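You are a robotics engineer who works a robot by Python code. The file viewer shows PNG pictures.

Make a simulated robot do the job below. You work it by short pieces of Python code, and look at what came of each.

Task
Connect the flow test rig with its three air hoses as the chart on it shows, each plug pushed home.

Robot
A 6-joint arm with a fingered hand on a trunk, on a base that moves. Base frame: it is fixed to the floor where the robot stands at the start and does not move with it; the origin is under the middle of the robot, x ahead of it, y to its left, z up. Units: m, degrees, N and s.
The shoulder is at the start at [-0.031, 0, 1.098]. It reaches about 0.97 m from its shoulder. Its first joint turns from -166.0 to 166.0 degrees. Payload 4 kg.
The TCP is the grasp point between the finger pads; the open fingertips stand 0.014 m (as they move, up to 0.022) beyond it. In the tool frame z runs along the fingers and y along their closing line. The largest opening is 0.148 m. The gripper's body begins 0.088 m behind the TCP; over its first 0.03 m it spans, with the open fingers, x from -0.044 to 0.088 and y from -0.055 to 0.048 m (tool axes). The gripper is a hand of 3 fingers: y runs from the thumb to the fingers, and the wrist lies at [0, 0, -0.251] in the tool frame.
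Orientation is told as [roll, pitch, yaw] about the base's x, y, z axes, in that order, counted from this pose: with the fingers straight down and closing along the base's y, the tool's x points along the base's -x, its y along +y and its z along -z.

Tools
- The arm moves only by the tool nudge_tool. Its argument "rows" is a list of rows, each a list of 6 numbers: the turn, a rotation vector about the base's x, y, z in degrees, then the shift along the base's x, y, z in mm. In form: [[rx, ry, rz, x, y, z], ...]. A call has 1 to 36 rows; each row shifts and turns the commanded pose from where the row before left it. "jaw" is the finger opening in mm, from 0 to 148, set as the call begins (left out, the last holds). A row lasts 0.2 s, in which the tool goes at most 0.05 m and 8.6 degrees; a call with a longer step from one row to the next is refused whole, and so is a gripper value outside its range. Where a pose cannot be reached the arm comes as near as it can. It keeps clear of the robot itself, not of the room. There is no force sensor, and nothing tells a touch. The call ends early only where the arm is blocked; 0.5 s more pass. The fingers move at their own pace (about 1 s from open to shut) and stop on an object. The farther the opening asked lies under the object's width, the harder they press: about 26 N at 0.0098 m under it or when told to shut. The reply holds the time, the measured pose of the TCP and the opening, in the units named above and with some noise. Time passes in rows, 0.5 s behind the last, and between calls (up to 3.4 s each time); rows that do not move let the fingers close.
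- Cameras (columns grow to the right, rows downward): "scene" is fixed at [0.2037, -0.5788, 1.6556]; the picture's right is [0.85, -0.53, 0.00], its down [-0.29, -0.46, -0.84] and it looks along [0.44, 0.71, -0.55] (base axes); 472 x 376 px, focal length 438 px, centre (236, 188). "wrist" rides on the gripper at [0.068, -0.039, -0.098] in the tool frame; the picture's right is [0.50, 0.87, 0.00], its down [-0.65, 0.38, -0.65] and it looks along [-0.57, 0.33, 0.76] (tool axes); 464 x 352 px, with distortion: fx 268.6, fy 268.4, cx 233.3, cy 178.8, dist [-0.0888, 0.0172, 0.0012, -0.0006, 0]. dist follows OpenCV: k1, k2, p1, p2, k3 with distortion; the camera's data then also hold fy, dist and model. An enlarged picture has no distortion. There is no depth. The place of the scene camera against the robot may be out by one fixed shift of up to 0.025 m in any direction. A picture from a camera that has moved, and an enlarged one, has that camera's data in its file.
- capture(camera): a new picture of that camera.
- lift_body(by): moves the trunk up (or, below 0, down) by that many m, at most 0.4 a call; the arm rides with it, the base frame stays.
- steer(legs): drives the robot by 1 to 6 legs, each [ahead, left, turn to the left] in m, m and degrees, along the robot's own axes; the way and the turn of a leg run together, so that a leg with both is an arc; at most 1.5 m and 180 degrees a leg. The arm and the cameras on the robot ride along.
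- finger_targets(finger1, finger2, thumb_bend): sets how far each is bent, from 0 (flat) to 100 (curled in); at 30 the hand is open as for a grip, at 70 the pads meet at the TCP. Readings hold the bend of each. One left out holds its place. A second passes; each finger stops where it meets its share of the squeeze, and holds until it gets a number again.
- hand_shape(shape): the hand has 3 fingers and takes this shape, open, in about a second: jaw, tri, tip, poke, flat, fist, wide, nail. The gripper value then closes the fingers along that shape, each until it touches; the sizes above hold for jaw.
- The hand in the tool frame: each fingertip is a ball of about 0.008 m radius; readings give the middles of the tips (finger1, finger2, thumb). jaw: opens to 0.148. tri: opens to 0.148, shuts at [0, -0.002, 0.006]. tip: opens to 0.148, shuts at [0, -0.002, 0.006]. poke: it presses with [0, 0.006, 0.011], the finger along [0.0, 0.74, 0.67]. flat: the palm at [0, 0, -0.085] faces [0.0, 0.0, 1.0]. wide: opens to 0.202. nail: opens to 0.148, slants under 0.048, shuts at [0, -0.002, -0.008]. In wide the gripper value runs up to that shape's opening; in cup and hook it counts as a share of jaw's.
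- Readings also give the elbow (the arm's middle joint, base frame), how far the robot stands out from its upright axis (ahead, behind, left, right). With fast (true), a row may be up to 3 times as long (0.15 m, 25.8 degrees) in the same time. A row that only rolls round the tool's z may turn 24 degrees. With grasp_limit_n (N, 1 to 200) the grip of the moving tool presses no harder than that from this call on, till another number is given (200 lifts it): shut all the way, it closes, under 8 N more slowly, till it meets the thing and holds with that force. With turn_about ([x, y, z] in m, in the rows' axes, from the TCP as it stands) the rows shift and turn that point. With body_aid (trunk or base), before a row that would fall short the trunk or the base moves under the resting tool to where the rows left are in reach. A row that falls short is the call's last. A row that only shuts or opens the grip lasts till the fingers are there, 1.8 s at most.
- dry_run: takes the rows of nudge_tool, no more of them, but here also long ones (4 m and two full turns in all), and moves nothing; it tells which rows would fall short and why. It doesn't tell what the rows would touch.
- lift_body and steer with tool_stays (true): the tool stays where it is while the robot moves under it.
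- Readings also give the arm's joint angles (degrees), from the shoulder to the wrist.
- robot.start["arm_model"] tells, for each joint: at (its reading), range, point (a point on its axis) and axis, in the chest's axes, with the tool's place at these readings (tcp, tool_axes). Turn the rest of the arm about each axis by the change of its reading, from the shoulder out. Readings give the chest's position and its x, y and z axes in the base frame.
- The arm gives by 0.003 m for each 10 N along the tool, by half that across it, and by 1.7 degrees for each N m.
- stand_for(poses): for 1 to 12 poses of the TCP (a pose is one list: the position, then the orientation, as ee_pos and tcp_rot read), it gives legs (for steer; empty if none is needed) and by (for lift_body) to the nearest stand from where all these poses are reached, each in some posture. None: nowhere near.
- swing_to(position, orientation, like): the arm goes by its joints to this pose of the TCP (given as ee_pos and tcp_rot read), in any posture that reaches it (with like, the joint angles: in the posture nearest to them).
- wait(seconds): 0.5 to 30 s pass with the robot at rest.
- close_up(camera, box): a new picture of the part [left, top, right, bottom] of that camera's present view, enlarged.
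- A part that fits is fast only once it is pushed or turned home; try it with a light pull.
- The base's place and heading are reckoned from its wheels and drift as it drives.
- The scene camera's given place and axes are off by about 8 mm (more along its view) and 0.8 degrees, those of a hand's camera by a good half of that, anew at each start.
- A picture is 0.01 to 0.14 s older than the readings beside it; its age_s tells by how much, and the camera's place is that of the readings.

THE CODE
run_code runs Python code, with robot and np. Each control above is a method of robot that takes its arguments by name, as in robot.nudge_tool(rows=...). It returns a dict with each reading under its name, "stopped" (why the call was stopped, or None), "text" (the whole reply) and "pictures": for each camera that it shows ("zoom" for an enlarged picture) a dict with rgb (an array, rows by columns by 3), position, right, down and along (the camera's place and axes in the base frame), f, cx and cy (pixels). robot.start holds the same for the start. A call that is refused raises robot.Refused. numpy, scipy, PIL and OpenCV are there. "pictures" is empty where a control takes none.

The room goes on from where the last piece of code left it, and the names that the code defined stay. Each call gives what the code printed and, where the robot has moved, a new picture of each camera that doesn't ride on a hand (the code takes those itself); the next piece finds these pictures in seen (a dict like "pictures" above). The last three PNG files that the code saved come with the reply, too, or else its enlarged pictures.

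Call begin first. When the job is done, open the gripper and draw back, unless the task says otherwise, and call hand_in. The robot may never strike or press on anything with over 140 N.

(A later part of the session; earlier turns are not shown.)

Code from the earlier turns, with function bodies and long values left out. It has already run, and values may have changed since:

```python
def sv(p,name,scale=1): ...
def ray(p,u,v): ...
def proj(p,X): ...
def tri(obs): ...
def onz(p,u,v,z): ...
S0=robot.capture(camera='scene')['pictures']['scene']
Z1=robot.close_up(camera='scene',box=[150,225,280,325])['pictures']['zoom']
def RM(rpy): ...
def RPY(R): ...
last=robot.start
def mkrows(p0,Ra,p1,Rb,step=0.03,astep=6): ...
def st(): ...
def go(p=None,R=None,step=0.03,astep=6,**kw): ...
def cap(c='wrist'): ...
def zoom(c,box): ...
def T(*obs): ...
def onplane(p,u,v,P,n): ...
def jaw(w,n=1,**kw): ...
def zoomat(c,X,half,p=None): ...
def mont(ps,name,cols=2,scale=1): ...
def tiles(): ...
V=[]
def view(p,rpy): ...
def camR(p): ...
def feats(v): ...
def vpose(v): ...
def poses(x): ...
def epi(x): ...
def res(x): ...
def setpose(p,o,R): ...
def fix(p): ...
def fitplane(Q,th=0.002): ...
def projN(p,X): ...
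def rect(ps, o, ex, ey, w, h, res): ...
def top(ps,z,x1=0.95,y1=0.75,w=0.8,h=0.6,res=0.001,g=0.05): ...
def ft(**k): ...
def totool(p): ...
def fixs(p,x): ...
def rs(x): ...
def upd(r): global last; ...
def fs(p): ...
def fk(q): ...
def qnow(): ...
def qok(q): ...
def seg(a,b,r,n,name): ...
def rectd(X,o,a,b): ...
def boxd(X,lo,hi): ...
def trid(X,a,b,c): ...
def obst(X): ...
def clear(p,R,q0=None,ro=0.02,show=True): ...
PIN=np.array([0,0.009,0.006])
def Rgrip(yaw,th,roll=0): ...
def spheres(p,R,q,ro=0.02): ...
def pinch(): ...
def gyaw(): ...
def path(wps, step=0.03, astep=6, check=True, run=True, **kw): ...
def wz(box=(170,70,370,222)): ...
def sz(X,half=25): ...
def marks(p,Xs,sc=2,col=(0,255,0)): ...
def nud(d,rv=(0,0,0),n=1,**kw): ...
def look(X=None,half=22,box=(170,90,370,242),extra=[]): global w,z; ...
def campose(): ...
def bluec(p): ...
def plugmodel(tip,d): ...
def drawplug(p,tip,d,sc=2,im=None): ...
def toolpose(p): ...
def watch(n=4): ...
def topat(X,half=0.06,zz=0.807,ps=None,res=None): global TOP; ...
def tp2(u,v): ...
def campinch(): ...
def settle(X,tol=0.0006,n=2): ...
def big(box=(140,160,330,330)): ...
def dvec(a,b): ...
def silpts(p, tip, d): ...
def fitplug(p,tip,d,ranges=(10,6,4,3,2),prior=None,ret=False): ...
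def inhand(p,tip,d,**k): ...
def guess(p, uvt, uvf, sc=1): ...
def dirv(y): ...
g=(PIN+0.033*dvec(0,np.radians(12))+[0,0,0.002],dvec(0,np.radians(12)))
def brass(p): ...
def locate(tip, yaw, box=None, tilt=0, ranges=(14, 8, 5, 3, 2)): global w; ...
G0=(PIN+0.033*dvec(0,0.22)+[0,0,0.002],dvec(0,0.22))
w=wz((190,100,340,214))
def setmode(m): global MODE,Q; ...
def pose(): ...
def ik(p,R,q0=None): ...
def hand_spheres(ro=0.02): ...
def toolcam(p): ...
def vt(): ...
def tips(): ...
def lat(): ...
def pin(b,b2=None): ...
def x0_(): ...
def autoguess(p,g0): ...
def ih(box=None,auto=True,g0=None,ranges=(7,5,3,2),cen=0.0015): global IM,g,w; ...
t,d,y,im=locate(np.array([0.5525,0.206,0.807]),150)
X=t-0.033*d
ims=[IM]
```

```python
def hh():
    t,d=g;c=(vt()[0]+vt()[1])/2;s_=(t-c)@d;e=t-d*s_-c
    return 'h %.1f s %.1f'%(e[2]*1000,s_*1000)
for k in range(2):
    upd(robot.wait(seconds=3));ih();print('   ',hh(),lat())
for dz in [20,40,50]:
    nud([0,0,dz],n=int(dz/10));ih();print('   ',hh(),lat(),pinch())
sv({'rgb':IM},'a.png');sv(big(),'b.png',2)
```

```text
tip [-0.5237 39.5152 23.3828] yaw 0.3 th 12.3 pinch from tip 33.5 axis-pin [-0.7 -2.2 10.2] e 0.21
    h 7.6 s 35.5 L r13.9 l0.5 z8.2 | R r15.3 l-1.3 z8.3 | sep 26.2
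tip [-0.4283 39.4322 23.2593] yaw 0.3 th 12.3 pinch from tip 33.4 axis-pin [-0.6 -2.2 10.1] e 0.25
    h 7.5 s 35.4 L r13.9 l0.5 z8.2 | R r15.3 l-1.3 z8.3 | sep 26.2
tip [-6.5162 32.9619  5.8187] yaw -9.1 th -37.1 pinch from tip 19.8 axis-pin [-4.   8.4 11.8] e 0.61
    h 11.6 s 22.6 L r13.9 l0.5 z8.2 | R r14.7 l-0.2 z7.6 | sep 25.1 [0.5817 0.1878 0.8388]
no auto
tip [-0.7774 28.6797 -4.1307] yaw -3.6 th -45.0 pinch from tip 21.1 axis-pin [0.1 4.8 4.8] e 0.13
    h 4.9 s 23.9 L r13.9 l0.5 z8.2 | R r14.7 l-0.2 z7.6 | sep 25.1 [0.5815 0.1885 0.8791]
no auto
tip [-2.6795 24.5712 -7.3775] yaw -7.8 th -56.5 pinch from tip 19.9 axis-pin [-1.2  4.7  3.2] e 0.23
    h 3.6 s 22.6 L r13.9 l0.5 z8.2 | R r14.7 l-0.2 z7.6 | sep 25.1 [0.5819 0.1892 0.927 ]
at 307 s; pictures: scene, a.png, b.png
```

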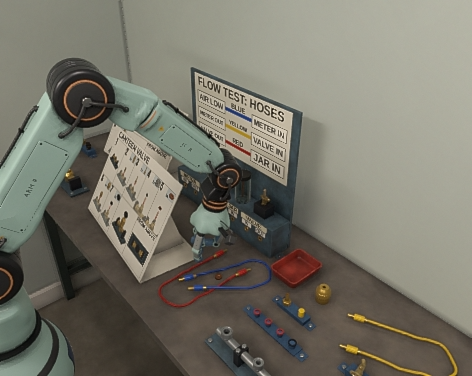

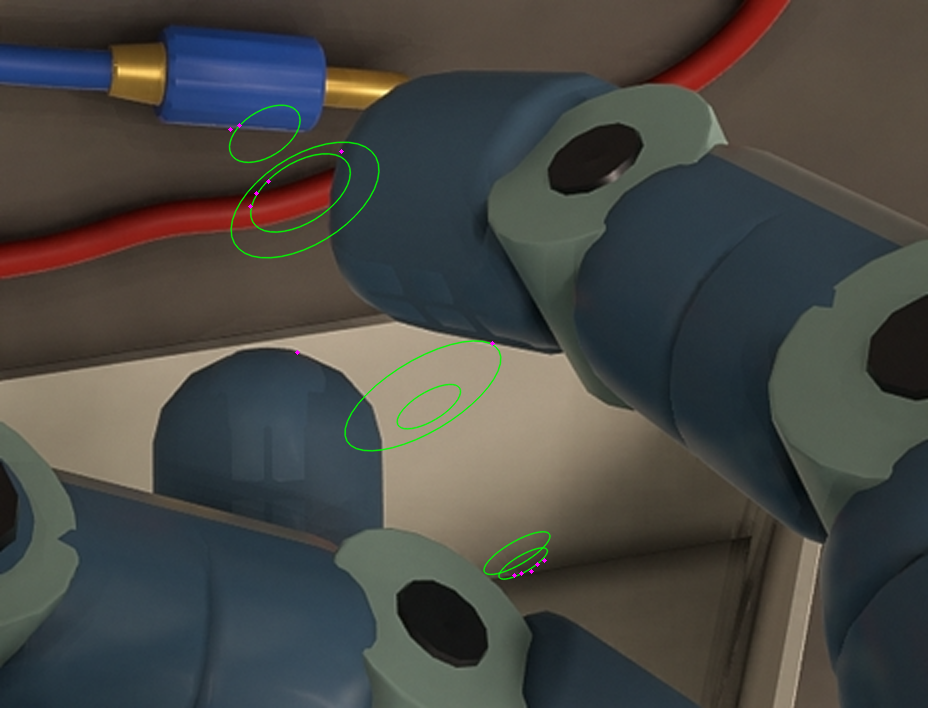

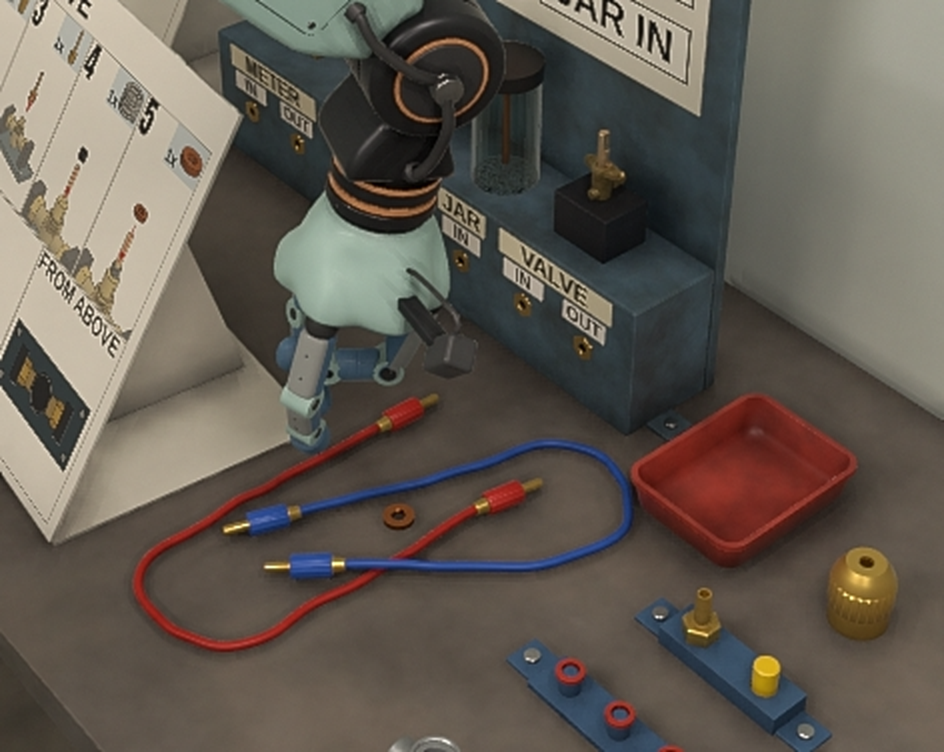

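```python
pin(64)
path([([0.582,0.188,0.83],Rgrip(150,12)),([0.582,0.188,0.8135],Rgrip(150,12))],step=0.015)
def centre(s=0.033,h=0.003,n=3,tol=0.0005):
    # put the pinch h above the lying plug's axis, s behind its tip
    for k in range(n):
        ih(auto=k==0,cen=None,ranges=(9,6,4,3,2))
        p,R=toolpose(w);tw,dw=p+R@g[0],R@g[1]
        t2,d2,_,e=fitplug(w,tw,dw,ranges=(3,2),prior=lambda t,d:np.array([((t-0.028*d)[2]-0.8073)/0.001,d[2]/0.08]))
        err=t2-s*d2+[0,0,h]-(p+R@PIN);print('   err',(err*1000).round(1))
        if np.abs(err).max()<tol:break
        nud(err*1000)
g=(PIN+0.033*dvec(0,0.22)+[0,0,0.006],dvec(0,0.22))
centre(h=0.0032);pin(65.5)
nud([0,0,0],grasp_limit_n=14)
ih();print('   ',hh(),campinch(),lat())
pin(68);ih();print('   ',hh(),campinch(),lat());ims=[IM]
watch(2);ih();print('   ',hh(),campinch())
nud([0,0,8],n=2);ih();print('   ',hh(),campinch(),lat())
upd(robot.wait(seconds=2));ih();print('   ',hh(),campinch(),lat());ims.append(IM)
mont(ims,'a.png',1,0.75)
```

```text
pin 64 64 [63.0, 63.0, 99.0] L r20.5 l0.7 z7.1 | R r21.2 l-0.7 z6.7 | sep 36.8 307.8
rows 9 q end [  14.   36.  105.   11.   42. -163.]  {'table': (6, 'tip')}
pinch [0.5826 0.1875 0.8137] yaw -209.8 j [14.2, 35.4, 0.0, 105.3, 11.2, 42.1, -163.7] t 310.1
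tip [-0.8532 40.127  21.029 ] yaw -0.5 th 14.4 pinch from tip 33.9 axis-pin [-0.5 -1.7  6.6] e 0.21
   err [-0.2  0.7 -3.6]
tip [-0.0962 40.0493 17.7634] yaw -0.5 th 14.2 pinch from tip 33.0 axis-pin [ 0.2 -0.9  3.7] e 0.22
   err [ 0.1 -0.3 -0.5]
pin 65.5 65.5 [65.0, 65.0, 100.0] L r17.3 l-0.0 z5.3 | R r17.6 l-1.5 z5.8 | sep 31.0 312.0
tip [ 0.041  39.708  17.0675] yaw -0.5 th 14.5 pinch from tip 32.5 axis-pin [ 0.3 -0.8  2.9] e 0.17
    h 3.2 s 33.5 [0.582  0.1882 0.8096] L r17.3 l-0.0 z5.3 | R r17.6 l-1.5 z5.8 | sep 31.0
pin 68 68 [66.0, 66.0, 100.0] L r14.5 l0.7 z7.8 | R r14.1 l-0.4 z8.4 | sep 25.3 313.6
tip [-0.5386 38.7805 18.0025] yaw -0.5 th 11.8 pinch from tip 31.6 axis-pin [-0.3 -1.2  5.5] e 0.24
    h 3.1 s 33.5 [0.5809 0.1879 0.8125] L r14.5 l0.7 z7.8 | R r14.1 l-0.4 z8.4 | sep 25.3
   314.1 L r15.1 l0.4 z7.4 | R r14.0 l-0.1 z6.7 | sep 25.5 [66.0, 66.0, 100.0]
   314.6 L r15.1 l0.4 z7.4 | R r14.0 l-0.1 z6.7 | sep 25.5 [66.0, 66.0, 100.0]
tip [-0.138  38.7969 17.0473] yaw -0.7 th 12.2 pinch from tip 31.5 axis-pin [ 0.3 -0.9  4.4] e 0.23
    h 3.0 s 33.2 [0.581  0.1876 0.812 ]
tip [-0.0819 39.0783 17.6154] yaw 0.1 th 11.5 pinch from tip 31.8 axis-pin [-0.1 -1.1  5.3] e 0.22
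    h 3.9 s 33.5 [0.5824 0.1878 0.8194] L r15.1 l0.4 z7.4 | R r14.0 l-0.1 z6.7 | sep 25.5
tip [ 0.0629 38.9229 17.3429] yaw -0.0 th 11.6 pinch from tip 31.6 axis-pin [ 0.1 -1.   5. ] e 0.22
    h 3.6 s 33.3 [0.5824 0.1878 0.8194] L r15.1 l0.4 z7.4 | R r14.0 l-0.1 z6.7 | sep 25.5
at 317 s; pictures: scene, a.png
```

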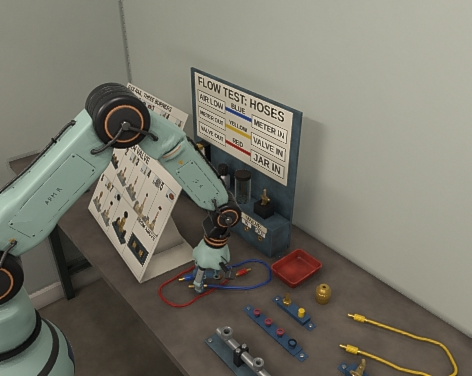

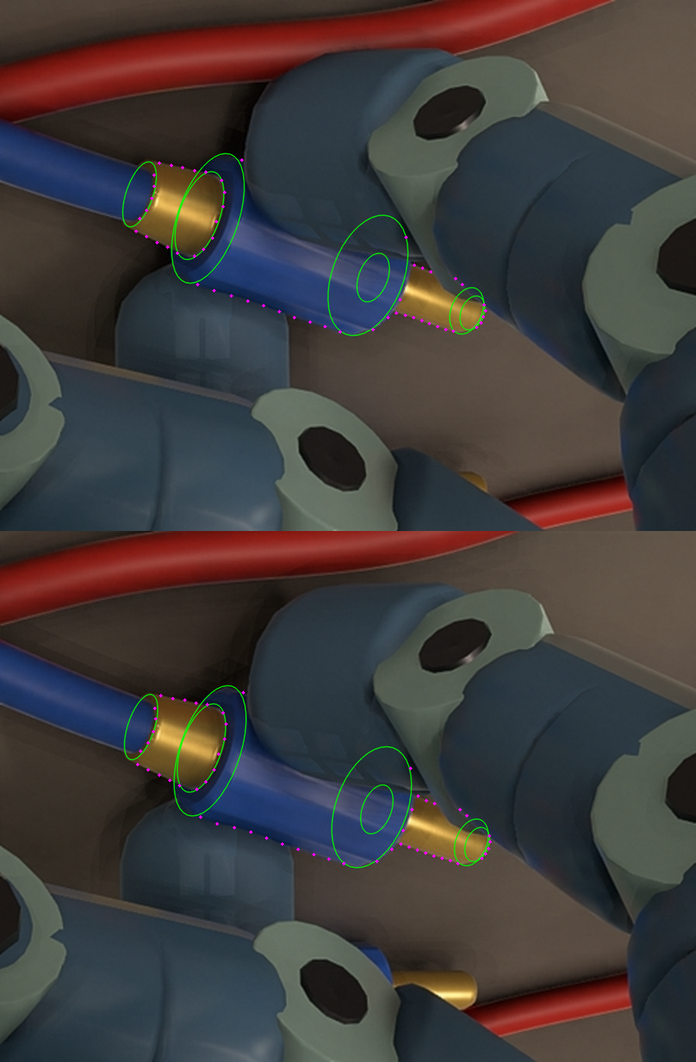

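```python
for dz in [30,50]:
    nud([0,0,dz],n=int(dz/10));ih();print('   ',hh(),lat(),pinch())
upd(robot.wait(seconds=3));ih();print('   ',hh(),lat(),pinch())
sv({'rgb':IM},'a.png');sv(big(),'b.png',2)
```

```text
tip [-1.2093 39.5214 15.613 ] yaw -1.3 th 8.4 pinch from tip 31.6 axis-pin [-0.5 -0.7  5. ] e 0.33
    h 3.7 s 33.4 L r15.1 l0.4 z7.4 | R r14.0 l-0.1 z6.7 | sep 25.5 [0.5808 0.1872 0.8479]
tip [ 0.398  39.6924 16.171 ] yaw 1.5 th 8.0 pinch from tip 31.8 axis-pin [-0.4 -0.8  5.8] e 0.25
    h 4.5 s 33.6 L r15.1 l0.4 z7.4 | R r14.0 l-0.1 z6.7 | sep 25.5 [0.5811 0.1874 0.898 ]
tip [ 0.3886 39.7284 16.194 ] yaw 1.6 th 7.8 pinch from tip 31.8 axis-pin [-0.5 -0.8  5.9] e 0.25
    h 4.6 s 33.6 L r15.1 l0.4 z7.4 | R r14.0 l-0.1 z6.7 | sep 25.5 [0.5811 0.1874 0.898 ]
at 323 s; pictures: scene, a.png, b.png
```

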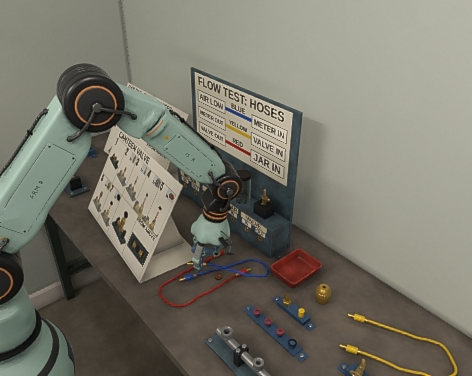

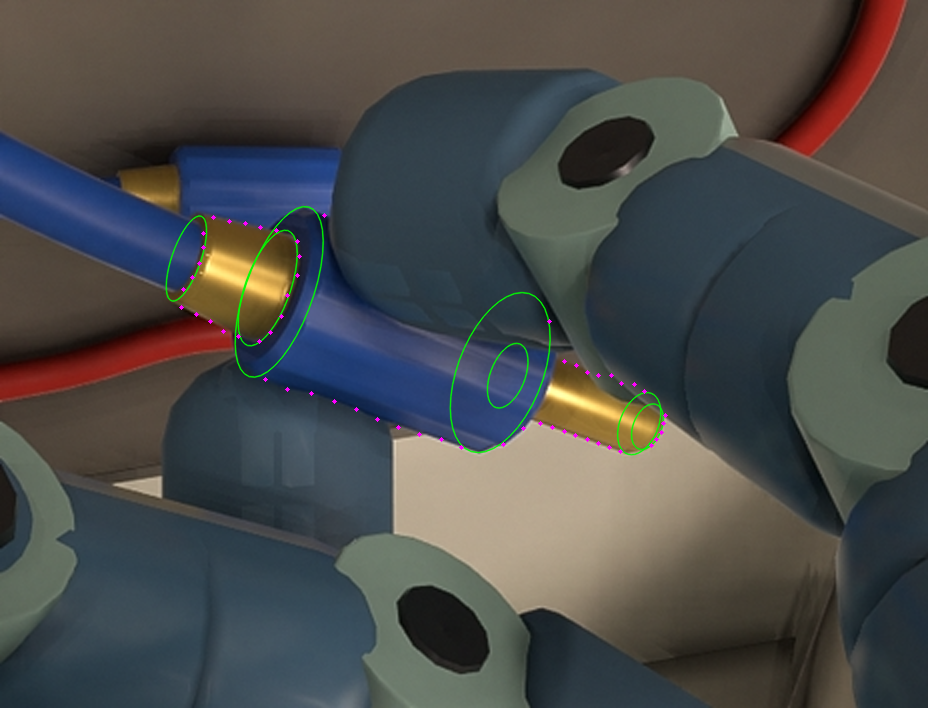

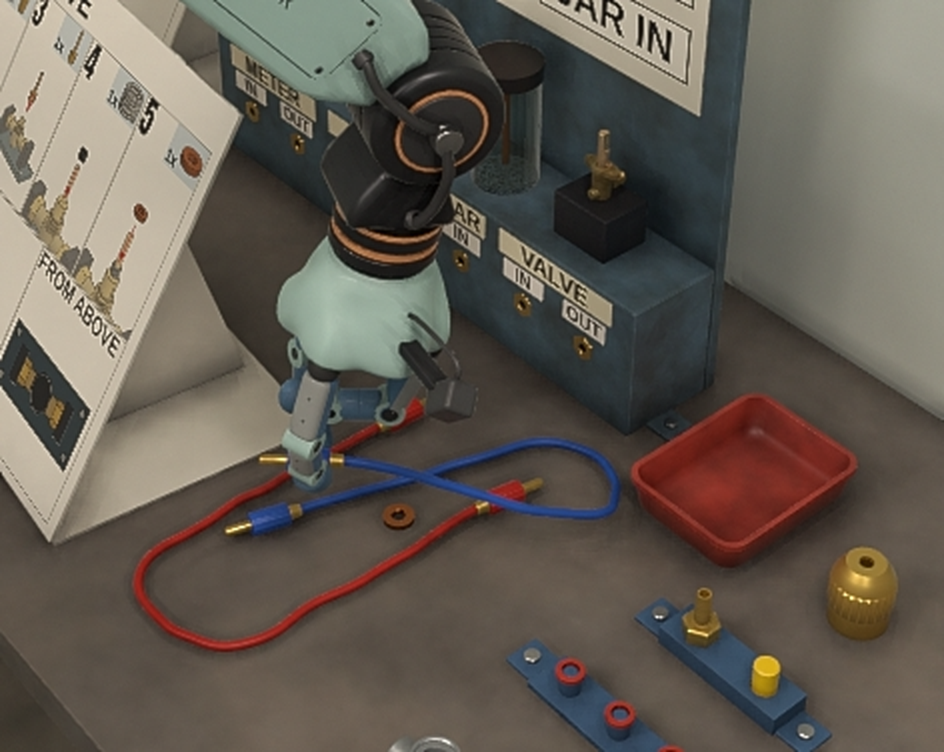

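```python
path([([0.57,0.12,0.885],Rgrip(160,12)),([0.565,0.112,0.828],Rgrip(160,10))],step=0.012)
ih();print('   ',hh(),lat())
nud([0,0,0],grasp_limit_n=22);watch(2);ih();print('   ',hh(),lat())
pin(68.5);watch(3);ih();print('   ',hh(),lat())
sv({'rgb':IM},'a.png');sv(big(),'b.png',2)
```

```text
rows 11 q end [  22.   33.  108.    7.   41. -178.] BAD {'table': (21, 'tip')}
NOT RUN
tip [ 0.4158 39.6695 16.1212] yaw 1.5 th 7.9 pinch from tip 31.8 axis-pin [-0.4 -0.8  5.7] e 0.30
    h 4.4 s 33.5 L r15.1 l0.4 z7.4 | R r14.0 l-0.1 z6.7 | sep 25.5
   324.1 L r13.5 l-0.4 z6.2 | R r12.4 l0.1 z5.5 | sep 22.2 [67.0, 68.0, 100.0]
   324.7 L r13.5 l-0.4 z6.2 | R r11.9 l-0.8 z6.2 | sep 22.3 [67.0, 68.0, 100.0]
tip [ 2.1836 38.1726  7.0467] yaw -1.3 th -7.1 pinch from tip 28.8 axis-pin [2.8 0.6 4.6] e 0.25
    h 4.7 s 31.6 L r13.5 l-0.4 z6.2 | R r11.9 l-0.8 z6.2 | sep 22.3
pin 68.5 68.5 [68.0, 68.0, 100.0] L r11.6 l-0.3 z6.1 | R r11.9 l-0.8 z6.2 | sep 20.6 325.9
   326.4 L r11.6 l-0.3 z6.1 | R r11.9 l-0.8 z6.2 | sep 20.6 [68.0, 68.0, 100.0]
   326.9 L r11.6 l-0.3 z6.1 | R r11.9 l-0.8 z6.2 | sep 20.6 [68.0, 68.0, 100.0]
   327.4 L r11.6 l-0.3 z6.1 | R r11.9 l-0.8 z6.2 | sep 20.6 [68.0, 68.0, 100.0]
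no auto
tip [ 2.3339 30.5948  7.1821] yaw -13.1 th 13.1 pinch from tip 20.2 axis-pin [ 6.8  2.4 -3.4] e 0.38
    h -4.2 s 23.3 L r11.6 l-0.3 z6.1 | R r11.9 l-0.8 z6.2 | sep 20.6
at 327 s; pictures: scene, a.png, b.png
```

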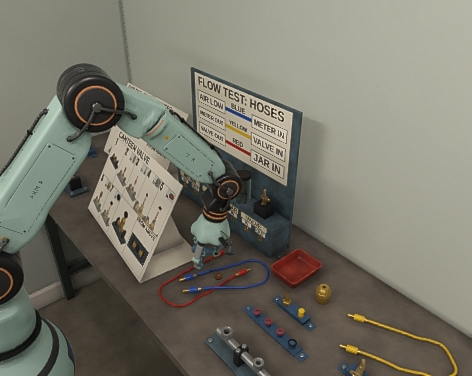

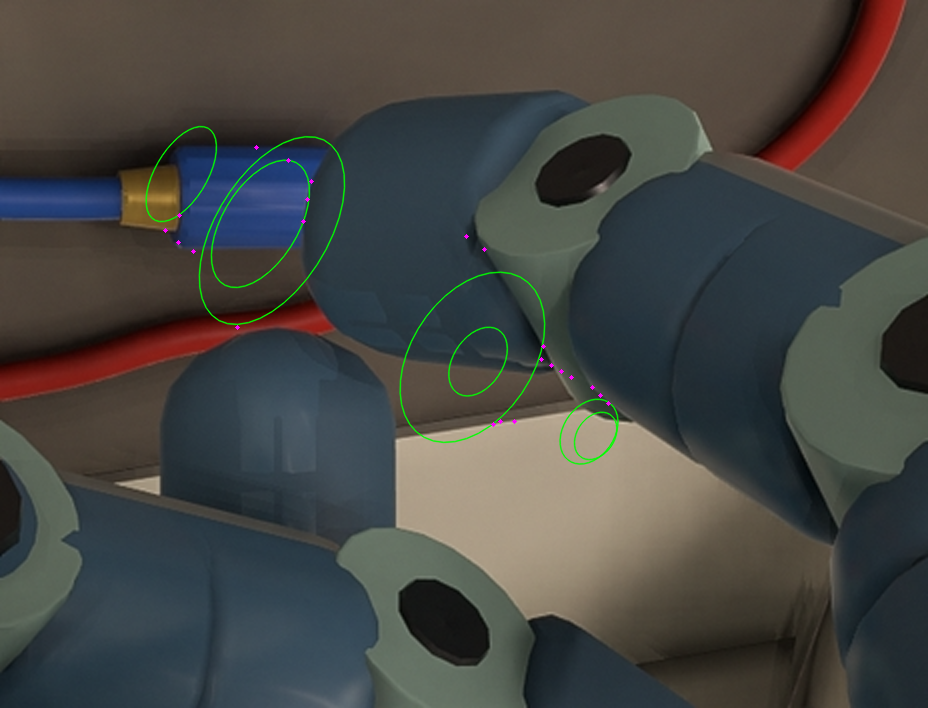

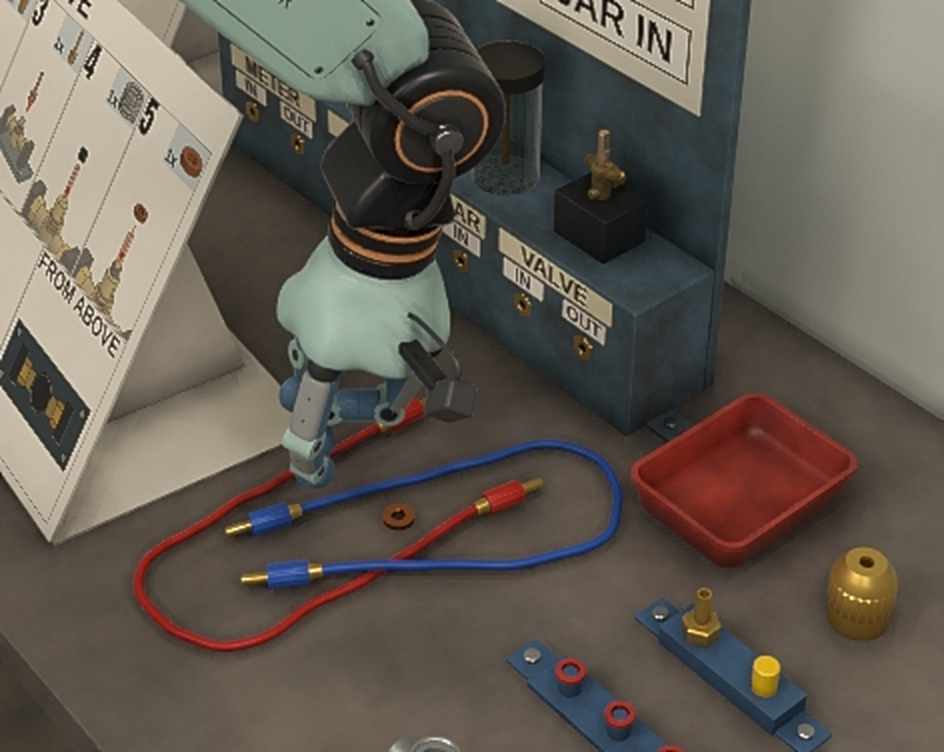

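```python
_path=path
def path(*a,**k):
    r=_path(*a,**k)
    if r is None: raise RuntimeError('path refused by my check')
    if isinstance(r,dict) and (r.get('stopped') or r.get('note')): raise RuntimeError('path ended early')
    return r
nud([0,0,0],grasp_limit_n=14);pin(63.5)
path([([0.60,0.232,0.86],Rgrip(170,10))])
upd(robot.wait(seconds=0.5))
sv({'rgb':topat(np.array([0.575,0.225,0.807]),0.06)},'a.png');print(TOP[:4])
sv(fs(zoom('scene',[150,225,280,325])),'b.png',2)
```

```text
pin 63.5 63.5 [63.0, 63.0, 100.0] L r20.4 l-0.3 z6.4 | R r21.0 l-0.9 z6.3 | sep 36.2 329.4
rows 4 q end [   7.   31.  102.    4.   48. -170.]  {}
pinch [0.5984 0.2325 0.8609] yaw -190.0 j [6.7, 31.3, 0.0, 101.6, 4.5, 48.4, -170.1] t 330.7
(np.float64(0.64), np.float64(0.29), 0.00015, 0.807)
at 331 s; pictures: scene, a.png, b.png
```

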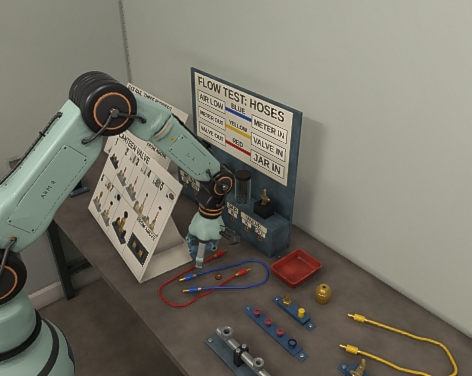

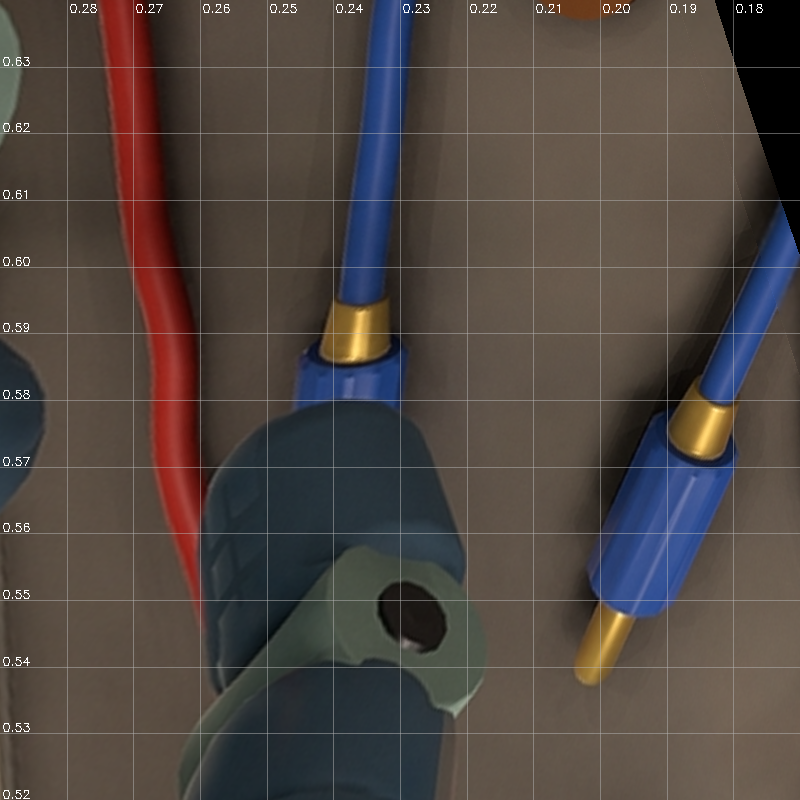

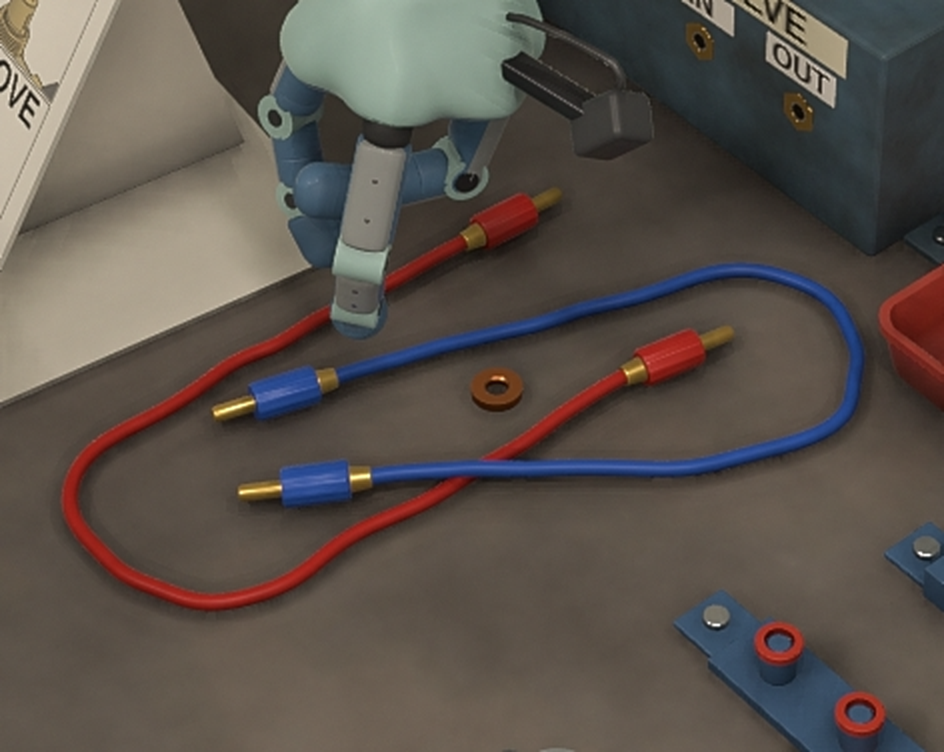

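```python
def grab(s=0.033,h=0.0032,lim=14,b=68):
    global g
    th=np.arcsin(pose()[1][2,1]);g=(PIN+s*dvec(0,th)+[0,0,0.006],dvec(0,th))
    centre(s=s,h=h);pin(65.5);nud([0,0,0],grasp_limit_n=lim)
    ih();print('   ',hh(),campinch(),lat())
    pin(b);upd(robot.wait(seconds=0.7));ih();print('   ',hh(),campinch(),lat())
    nud([0,0,9],n=2);upd(robot.wait(seconds=0.5));ih();print('   ',hh(),campinch(),lat())
pin(64.5)
path([([0.580,0.2381,0.835],Rgrip(170,10)),([0.580,0.2381,0.814],Rgrip(170,10))],step=0.012)
grab()
sv({'rgb':IM},'a.png');sv(sz(pinch(),25),'b.png',2)
```

```text
pin 64.5 64.5 [64.0, 64.0, 100.0] L r19.8 l-0.7 z6.0 | R r18.6 l-1.5 z6.0 | sep 33.8 332.1
rows 5 q end [   6.   35.  106.    5.   40. -170.]  {'card': (15, 'wrist'), 'table': (7, 'tip')}
pinch [0.5812 0.2375 0.8145] yaw -190.1 j [5.7, 34.7, 0.0, 105.7, 4.8, 40.5, -169.8] t 333.5
tip [-0.1975 42.8138 20.4181] yaw 3.1 th 10.0 pinch from tip 35.7 axis-pin [-2.1 -1.3  8.2] e 0.24
   err [-2.4  2.3 -5. ]
tip [ 2.0238 41.4575 15.3201] yaw 3.1 th 9.9 pinch from tip 33.6 axis-pin [ 0.2 -0.6  3.6] e 0.25
   err [-0.5 -0.3 -0.2]
tip [ 1.8634 41.2344 15.2801] yaw 3.1 th 9.9 pinch from tip 33.4 axis-pin [ 0.1 -0.6  3.5] e 0.24
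   err [-0.4 -0.1 -0.3]
pin 65.5 65.5 [65.0, 65.0, 100.0] L r17.4 l-0.2 z5.5 | R r16.7 l-1.0 z5.9 | sep 30.0 335.6
tip [ 1.4957 40.8635 15.1656] yaw 2.4 th 9.9 pinch from tip 33.0 axis-pin [ 0.1 -0.6  3.5] e 0.24
    h 4.0 s 33.2 [0.5795 0.2397 0.809 ] L r17.4 l-0.2 z5.5 | R r17.4 l0.3 z5.5 | sep 29.9
pin 68 68 [66.0, 66.0, 100.0] L r13.7 l1.0 z6.8 | R r13.9 l-1.8 z8.2 | sep 25.3 337.5
tip [ 1.3554 39.2597 16.9234] yaw 3.8 th 9.4 pinch from tip 31.7 axis-pin [-0.7 -0.9  5.8] e 0.25
    h 4.3 s 33.7 [0.5784 0.2394 0.8119] L r13.7 l1.0 z6.8 | R r14.4 l0.2 z7.4 | sep 24.8
tip [ 0.2356 38.9073 16.9642] yaw 2.9 th 9.0 pinch from tip 31.2 axis-pin [-1.3 -0.9  6.1] e 0.34
    h 4.1 s 34.2 [0.5798 0.2387 0.8186] L r13.7 l1.0 z6.8 | R r14.8 l-2.1 z8.2 | sep 26.3
at 339 s; pictures: scene, a.png, b.png
```

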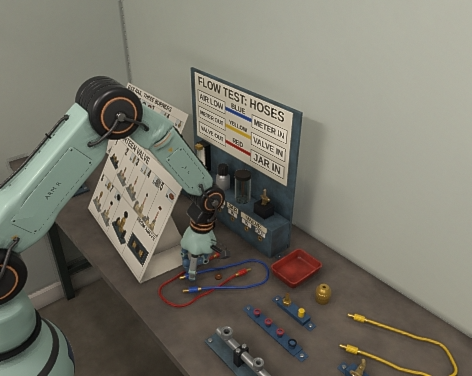

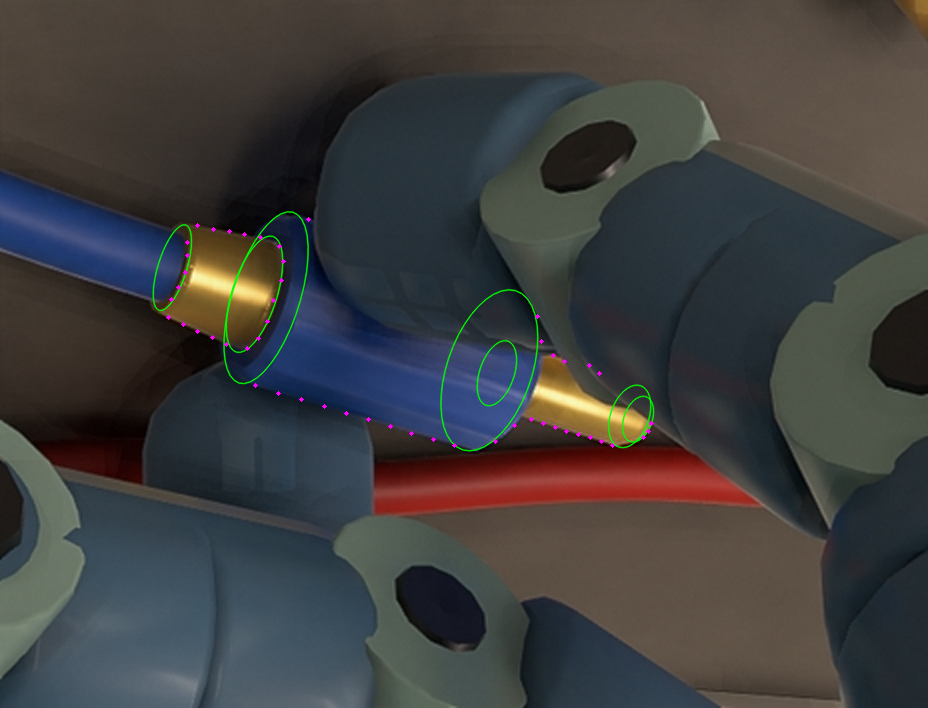

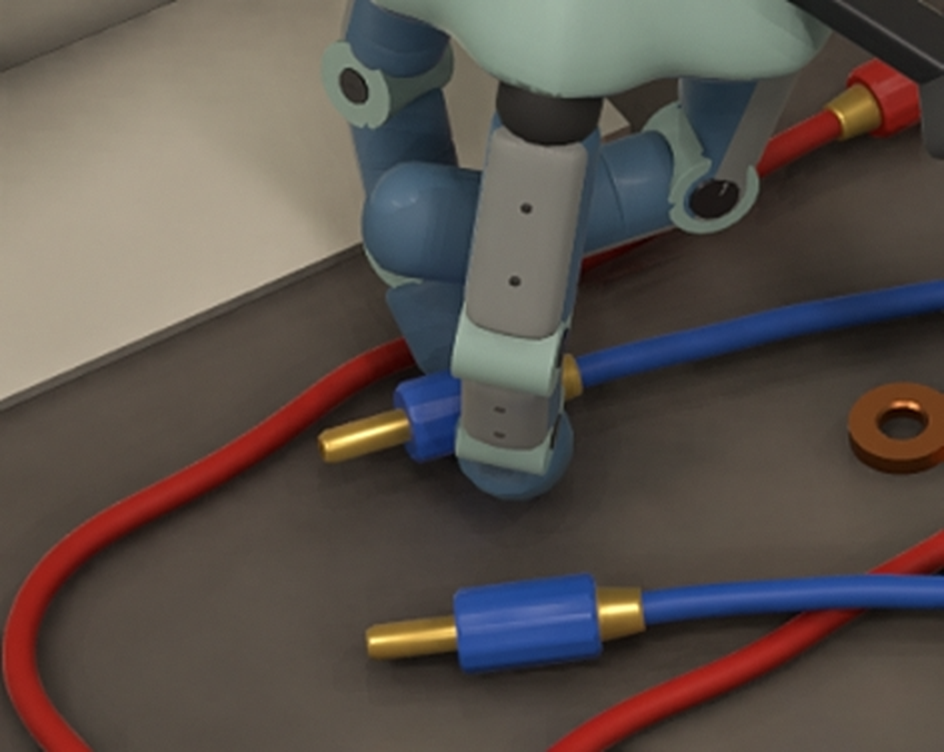

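```python
path([([0.588,0.238,0.855],Rgrip(168,10)),([0.615,0.25,0.86],Rgrip(152,10)),([0.655,0.275,0.86],Rgrip(133,10))],step=0.012,astep=4)
ih();print('   ',hh(),lat())
sv({'rgb':IM},'a.png');sv(fs(zoom('scene',[150,205,300,325])),'b.png',2)
```

```text
rows 13 q end [   6.   36.   93.   11.   50. -137.]  {'card': (16, 'wrist'), 'table': (20, 'tip')}
pinch [0.6567 0.275  0.8601] yaw -227.0 j [5.5, 35.8, 0.0, 92.4, 11.3, 49.8, -136.3] t 342.5
tip [ 3.3855 39.6763 12.584 ] yaw 8.6 th 1.2 pinch from tip 31.0 axis-pin [-1.2  0.1  5.9] e 0.23
    h 4.7 s 34.2 L r12.1 l0.8 z6.0 | R r14.8 l-1.2 z8.3 | sep 24.4
at 342 s; pictures: scene, a.png, b.png
```

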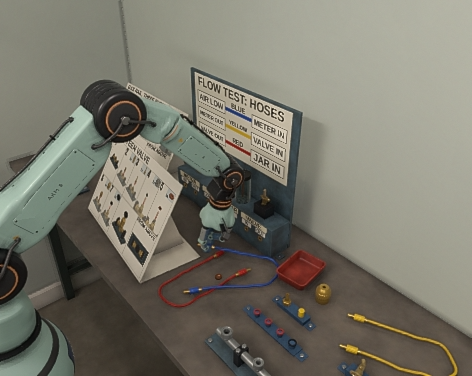

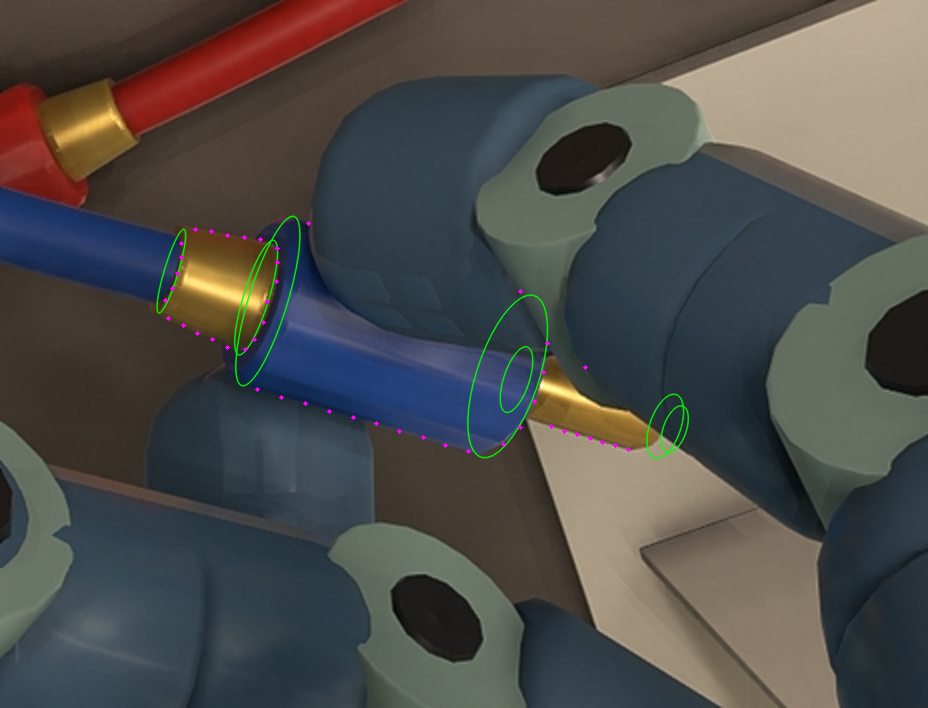

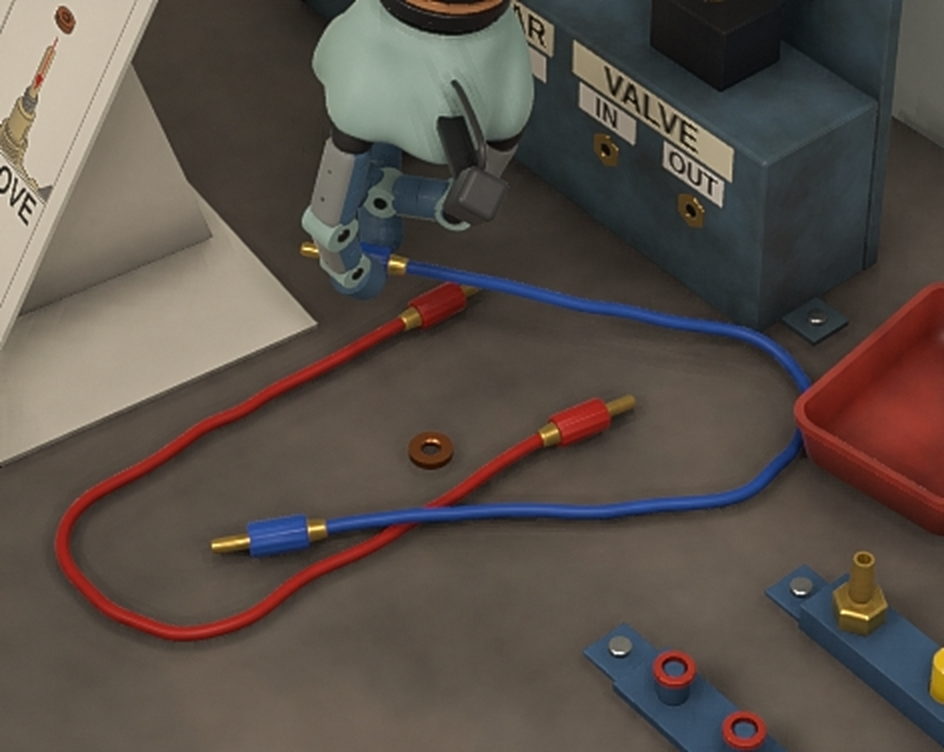

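```python
path([([0.69,0.297,0.85],Rgrip(108,12)),([0.722,0.308,0.84],Rgrip(88,12))],step=0.01,astep=4)
ih();print('   ',hh(),lat())
sv({'rgb':IM},'a.png');sv(fs(zoom('scene',[150,205,340,345])),'b.png',2)
```

```text
rows 12 q end [  5.  41.  85.  18.  44. -96.]  {'rigbox': (16, 'finger'), 'shelf': (34, 'finger'), 'table': (33, 'tip')}
pinch [0.7195 0.3091 0.8405] yaw 87.9 j [4.8, 41.2, 0.0, 85.5, 18.6, 44.4, -96.2] t 345.5
tip [ 2.7941 39.0666 13.8447] yaw 6.8 th 4.8 pinch from tip 30.7 axis-pin [-0.8 -0.3  5.3] e 0.28
    h 3.9 s 33.9 L r12.1 l0.8 z6.0 | R r14.8 l-1.2 z8.3 | sep 24.4
at 346 s; pictures: scene, a.png, b.png
```

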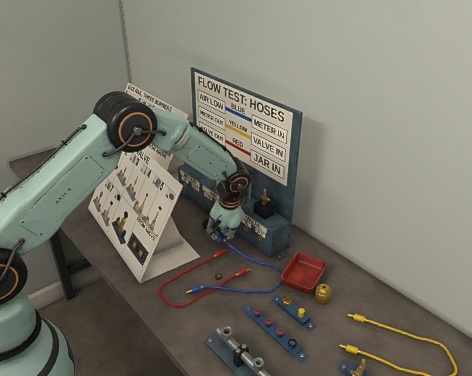

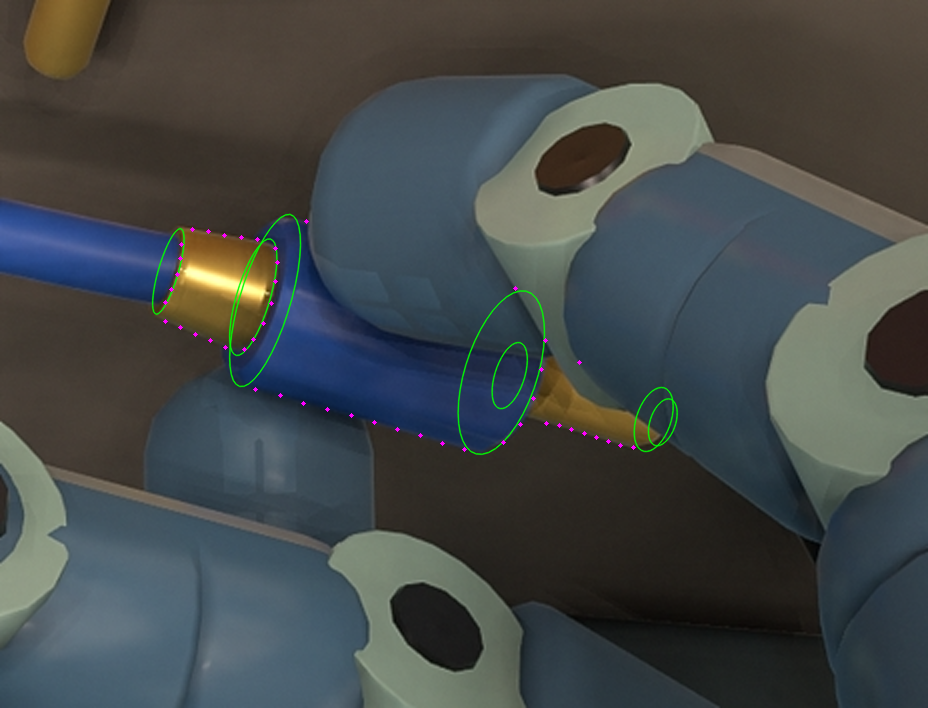

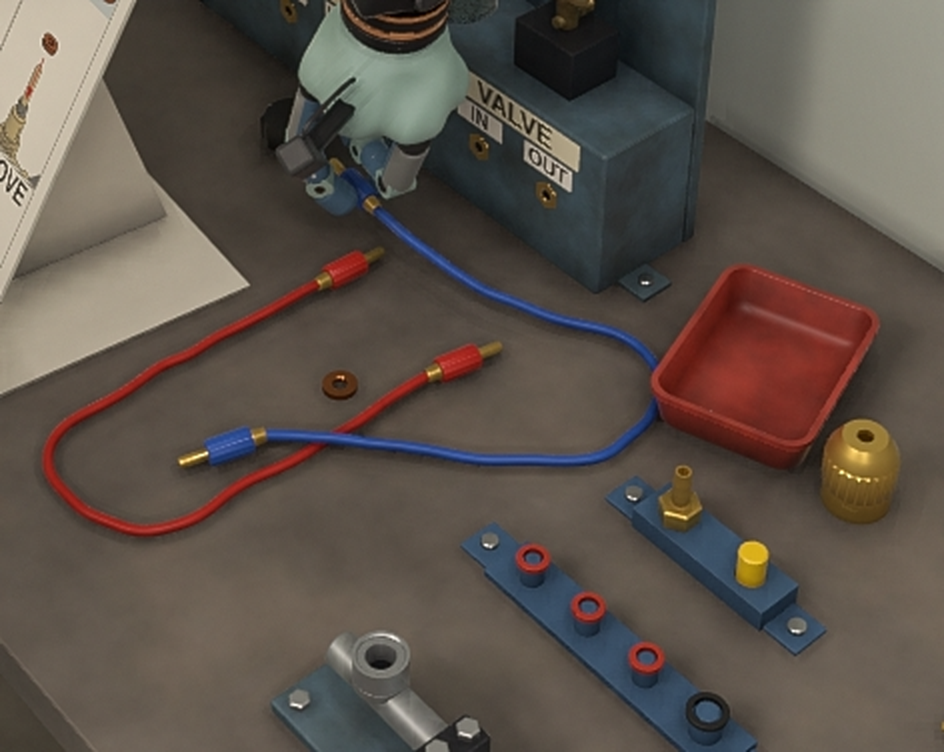

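```python
zt0=fs(Z1);S0f=fs(S0);now=fs(zoom('scene',[150,205,340,345]))
a=top([S0f],0.828,x1=0.96,y1=0.22,w=0.24,h=0.24,res=0.0005);b=top([fs(zoom('scene',[255,235,345,305]))],0.828,x1=0.96,y1=0.22,w=0.24,h=0.24,res=0.0005)
c=top([V[5]['F']]+V[5]['T'],0.828,x1=0.96,y1=0.22,w=0.24,h=0.24,res=0.0005);d_=top([V[7]['F']]+V[7]['T'],0.828,x1=0.96,y1=0.22,w=0.24,h=0.24,res=0.0005)
mont([a,b,c,d_],'a.png')
sv({'rgb':top([now],0.803,x1=0.92,y1=0.40,w=0.45,h=0.47,res=0.0005)},'b.png')
```

```text
at 346 s; pictures: a.png, b.png
```

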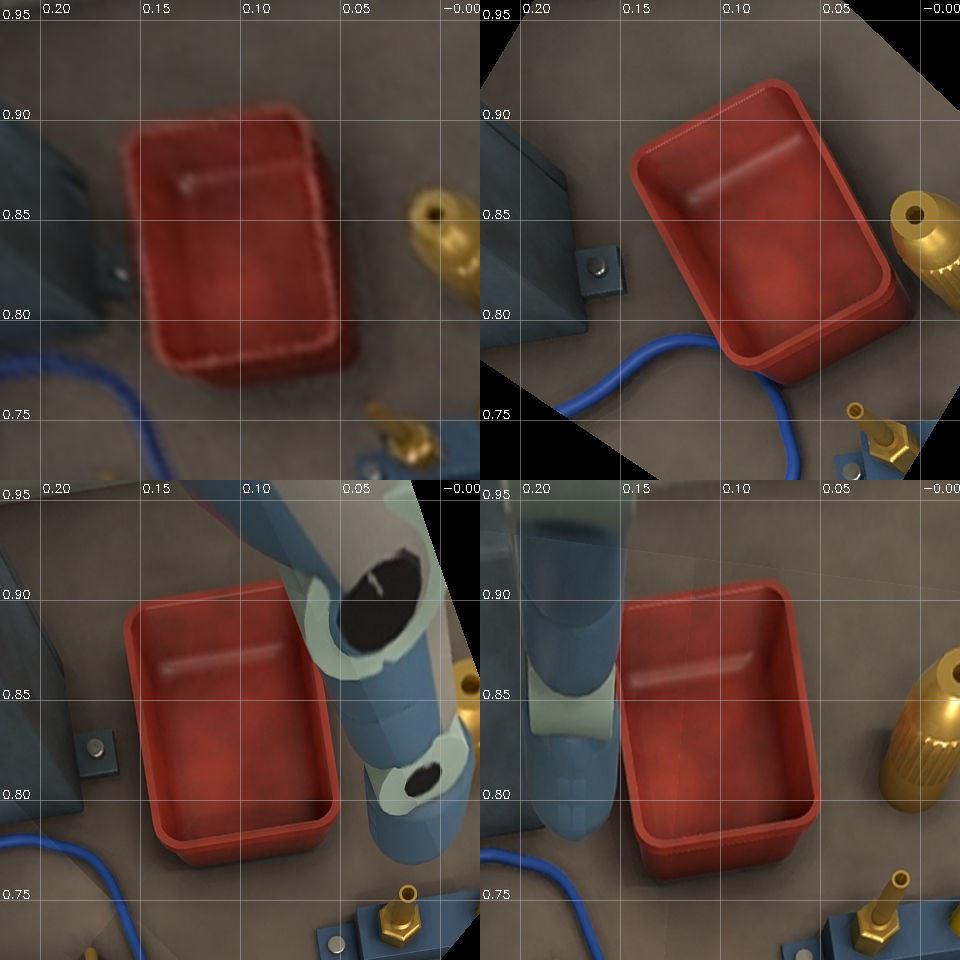

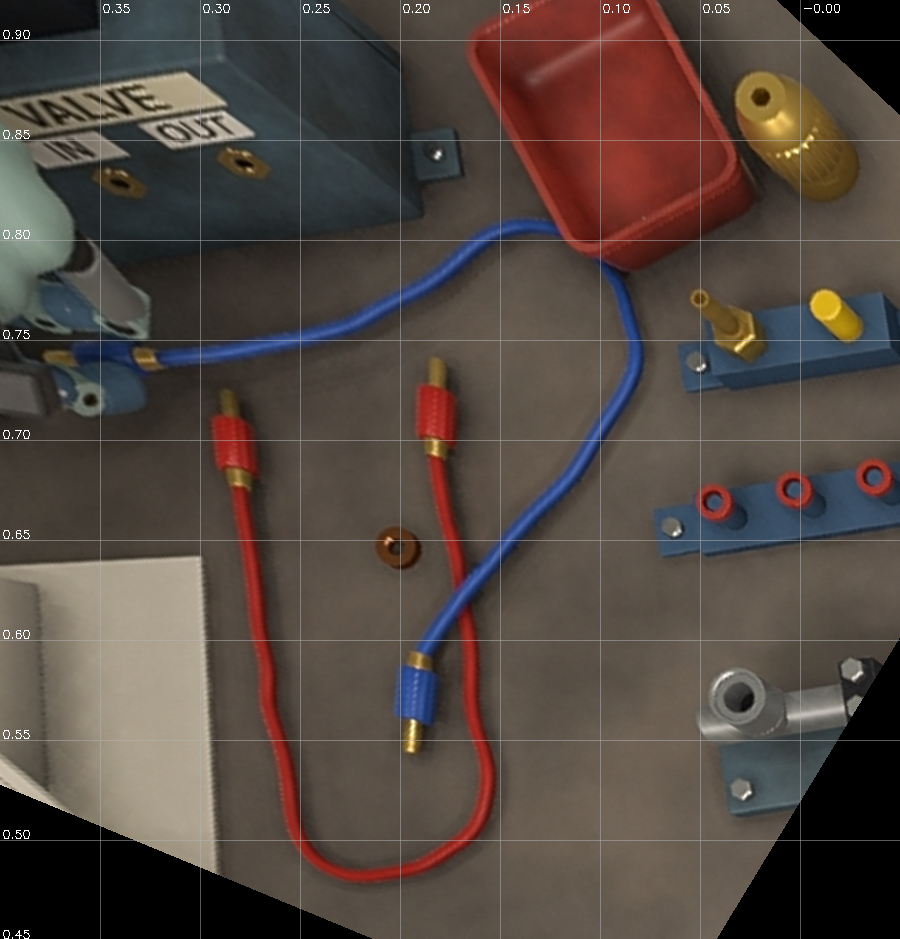

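```python
path([([0.724,0.325,0.832],Rgrip(90,10)),([0.724,0.325,0.8135],Rgrip(90,9))],step=0.008,astep=4)
pin(64);nud([0,0,40],n=3)
path([([0.66,0.24,0.90],Rgrip(130,12)),([0.59,0.192,0.85],Rgrip(163,19))])
upd(robot.wait(seconds=0.5))
def scenetop(name='b.png',box=[150,190,340,345],**k):
    kk=dict(x1=0.92,y1=0.45,w=0.45,h=0.47,res=0.0005);kk.update(k)
    sv({'rgb':top([fs(zoom('scene',box))],0.803,**kk)},name)
sv({'rgb':topat(np.array([0.575,0.19,0.807]),0.06)},'a.png');print(TOP[:4]);scenetop()
```

```text
rows 6 q end [  2.  45.  83.  14.  43. -92.]  {'rigbox': (11, 'finger'), 'shelf': (29, 'finger'), 'table': (6, 'tip')}
pinch [0.7263 0.3232 0.8137] yaw -269.9 j [1.9, 44.9, 0.0, 82.6, 13.6, 43.1, -92.1] t 347.0
pin 64 64 [64.0, 64.0, 100.0] L r18.9 l0.1 z6.9 | R r18.7 l-1.0 z6.8 | sep 33.1 348.1
rows 13 q end [  13.   37.   96.    8.   57. -172.]  {'rigbox': (21, 'finger'), 'shelf': (39, 'finger')}
pinch [0.5897 0.1914 0.8496] yaw -196.7 j [12.9, 36.6, 0.0, 96.1, 7.3, 57.4, -171.4] t 352.2
(np.float64(0.64), np.float64(0.25), 0.00015, 0.807)
at 353 s; pictures: scene, a.png, b.png
```

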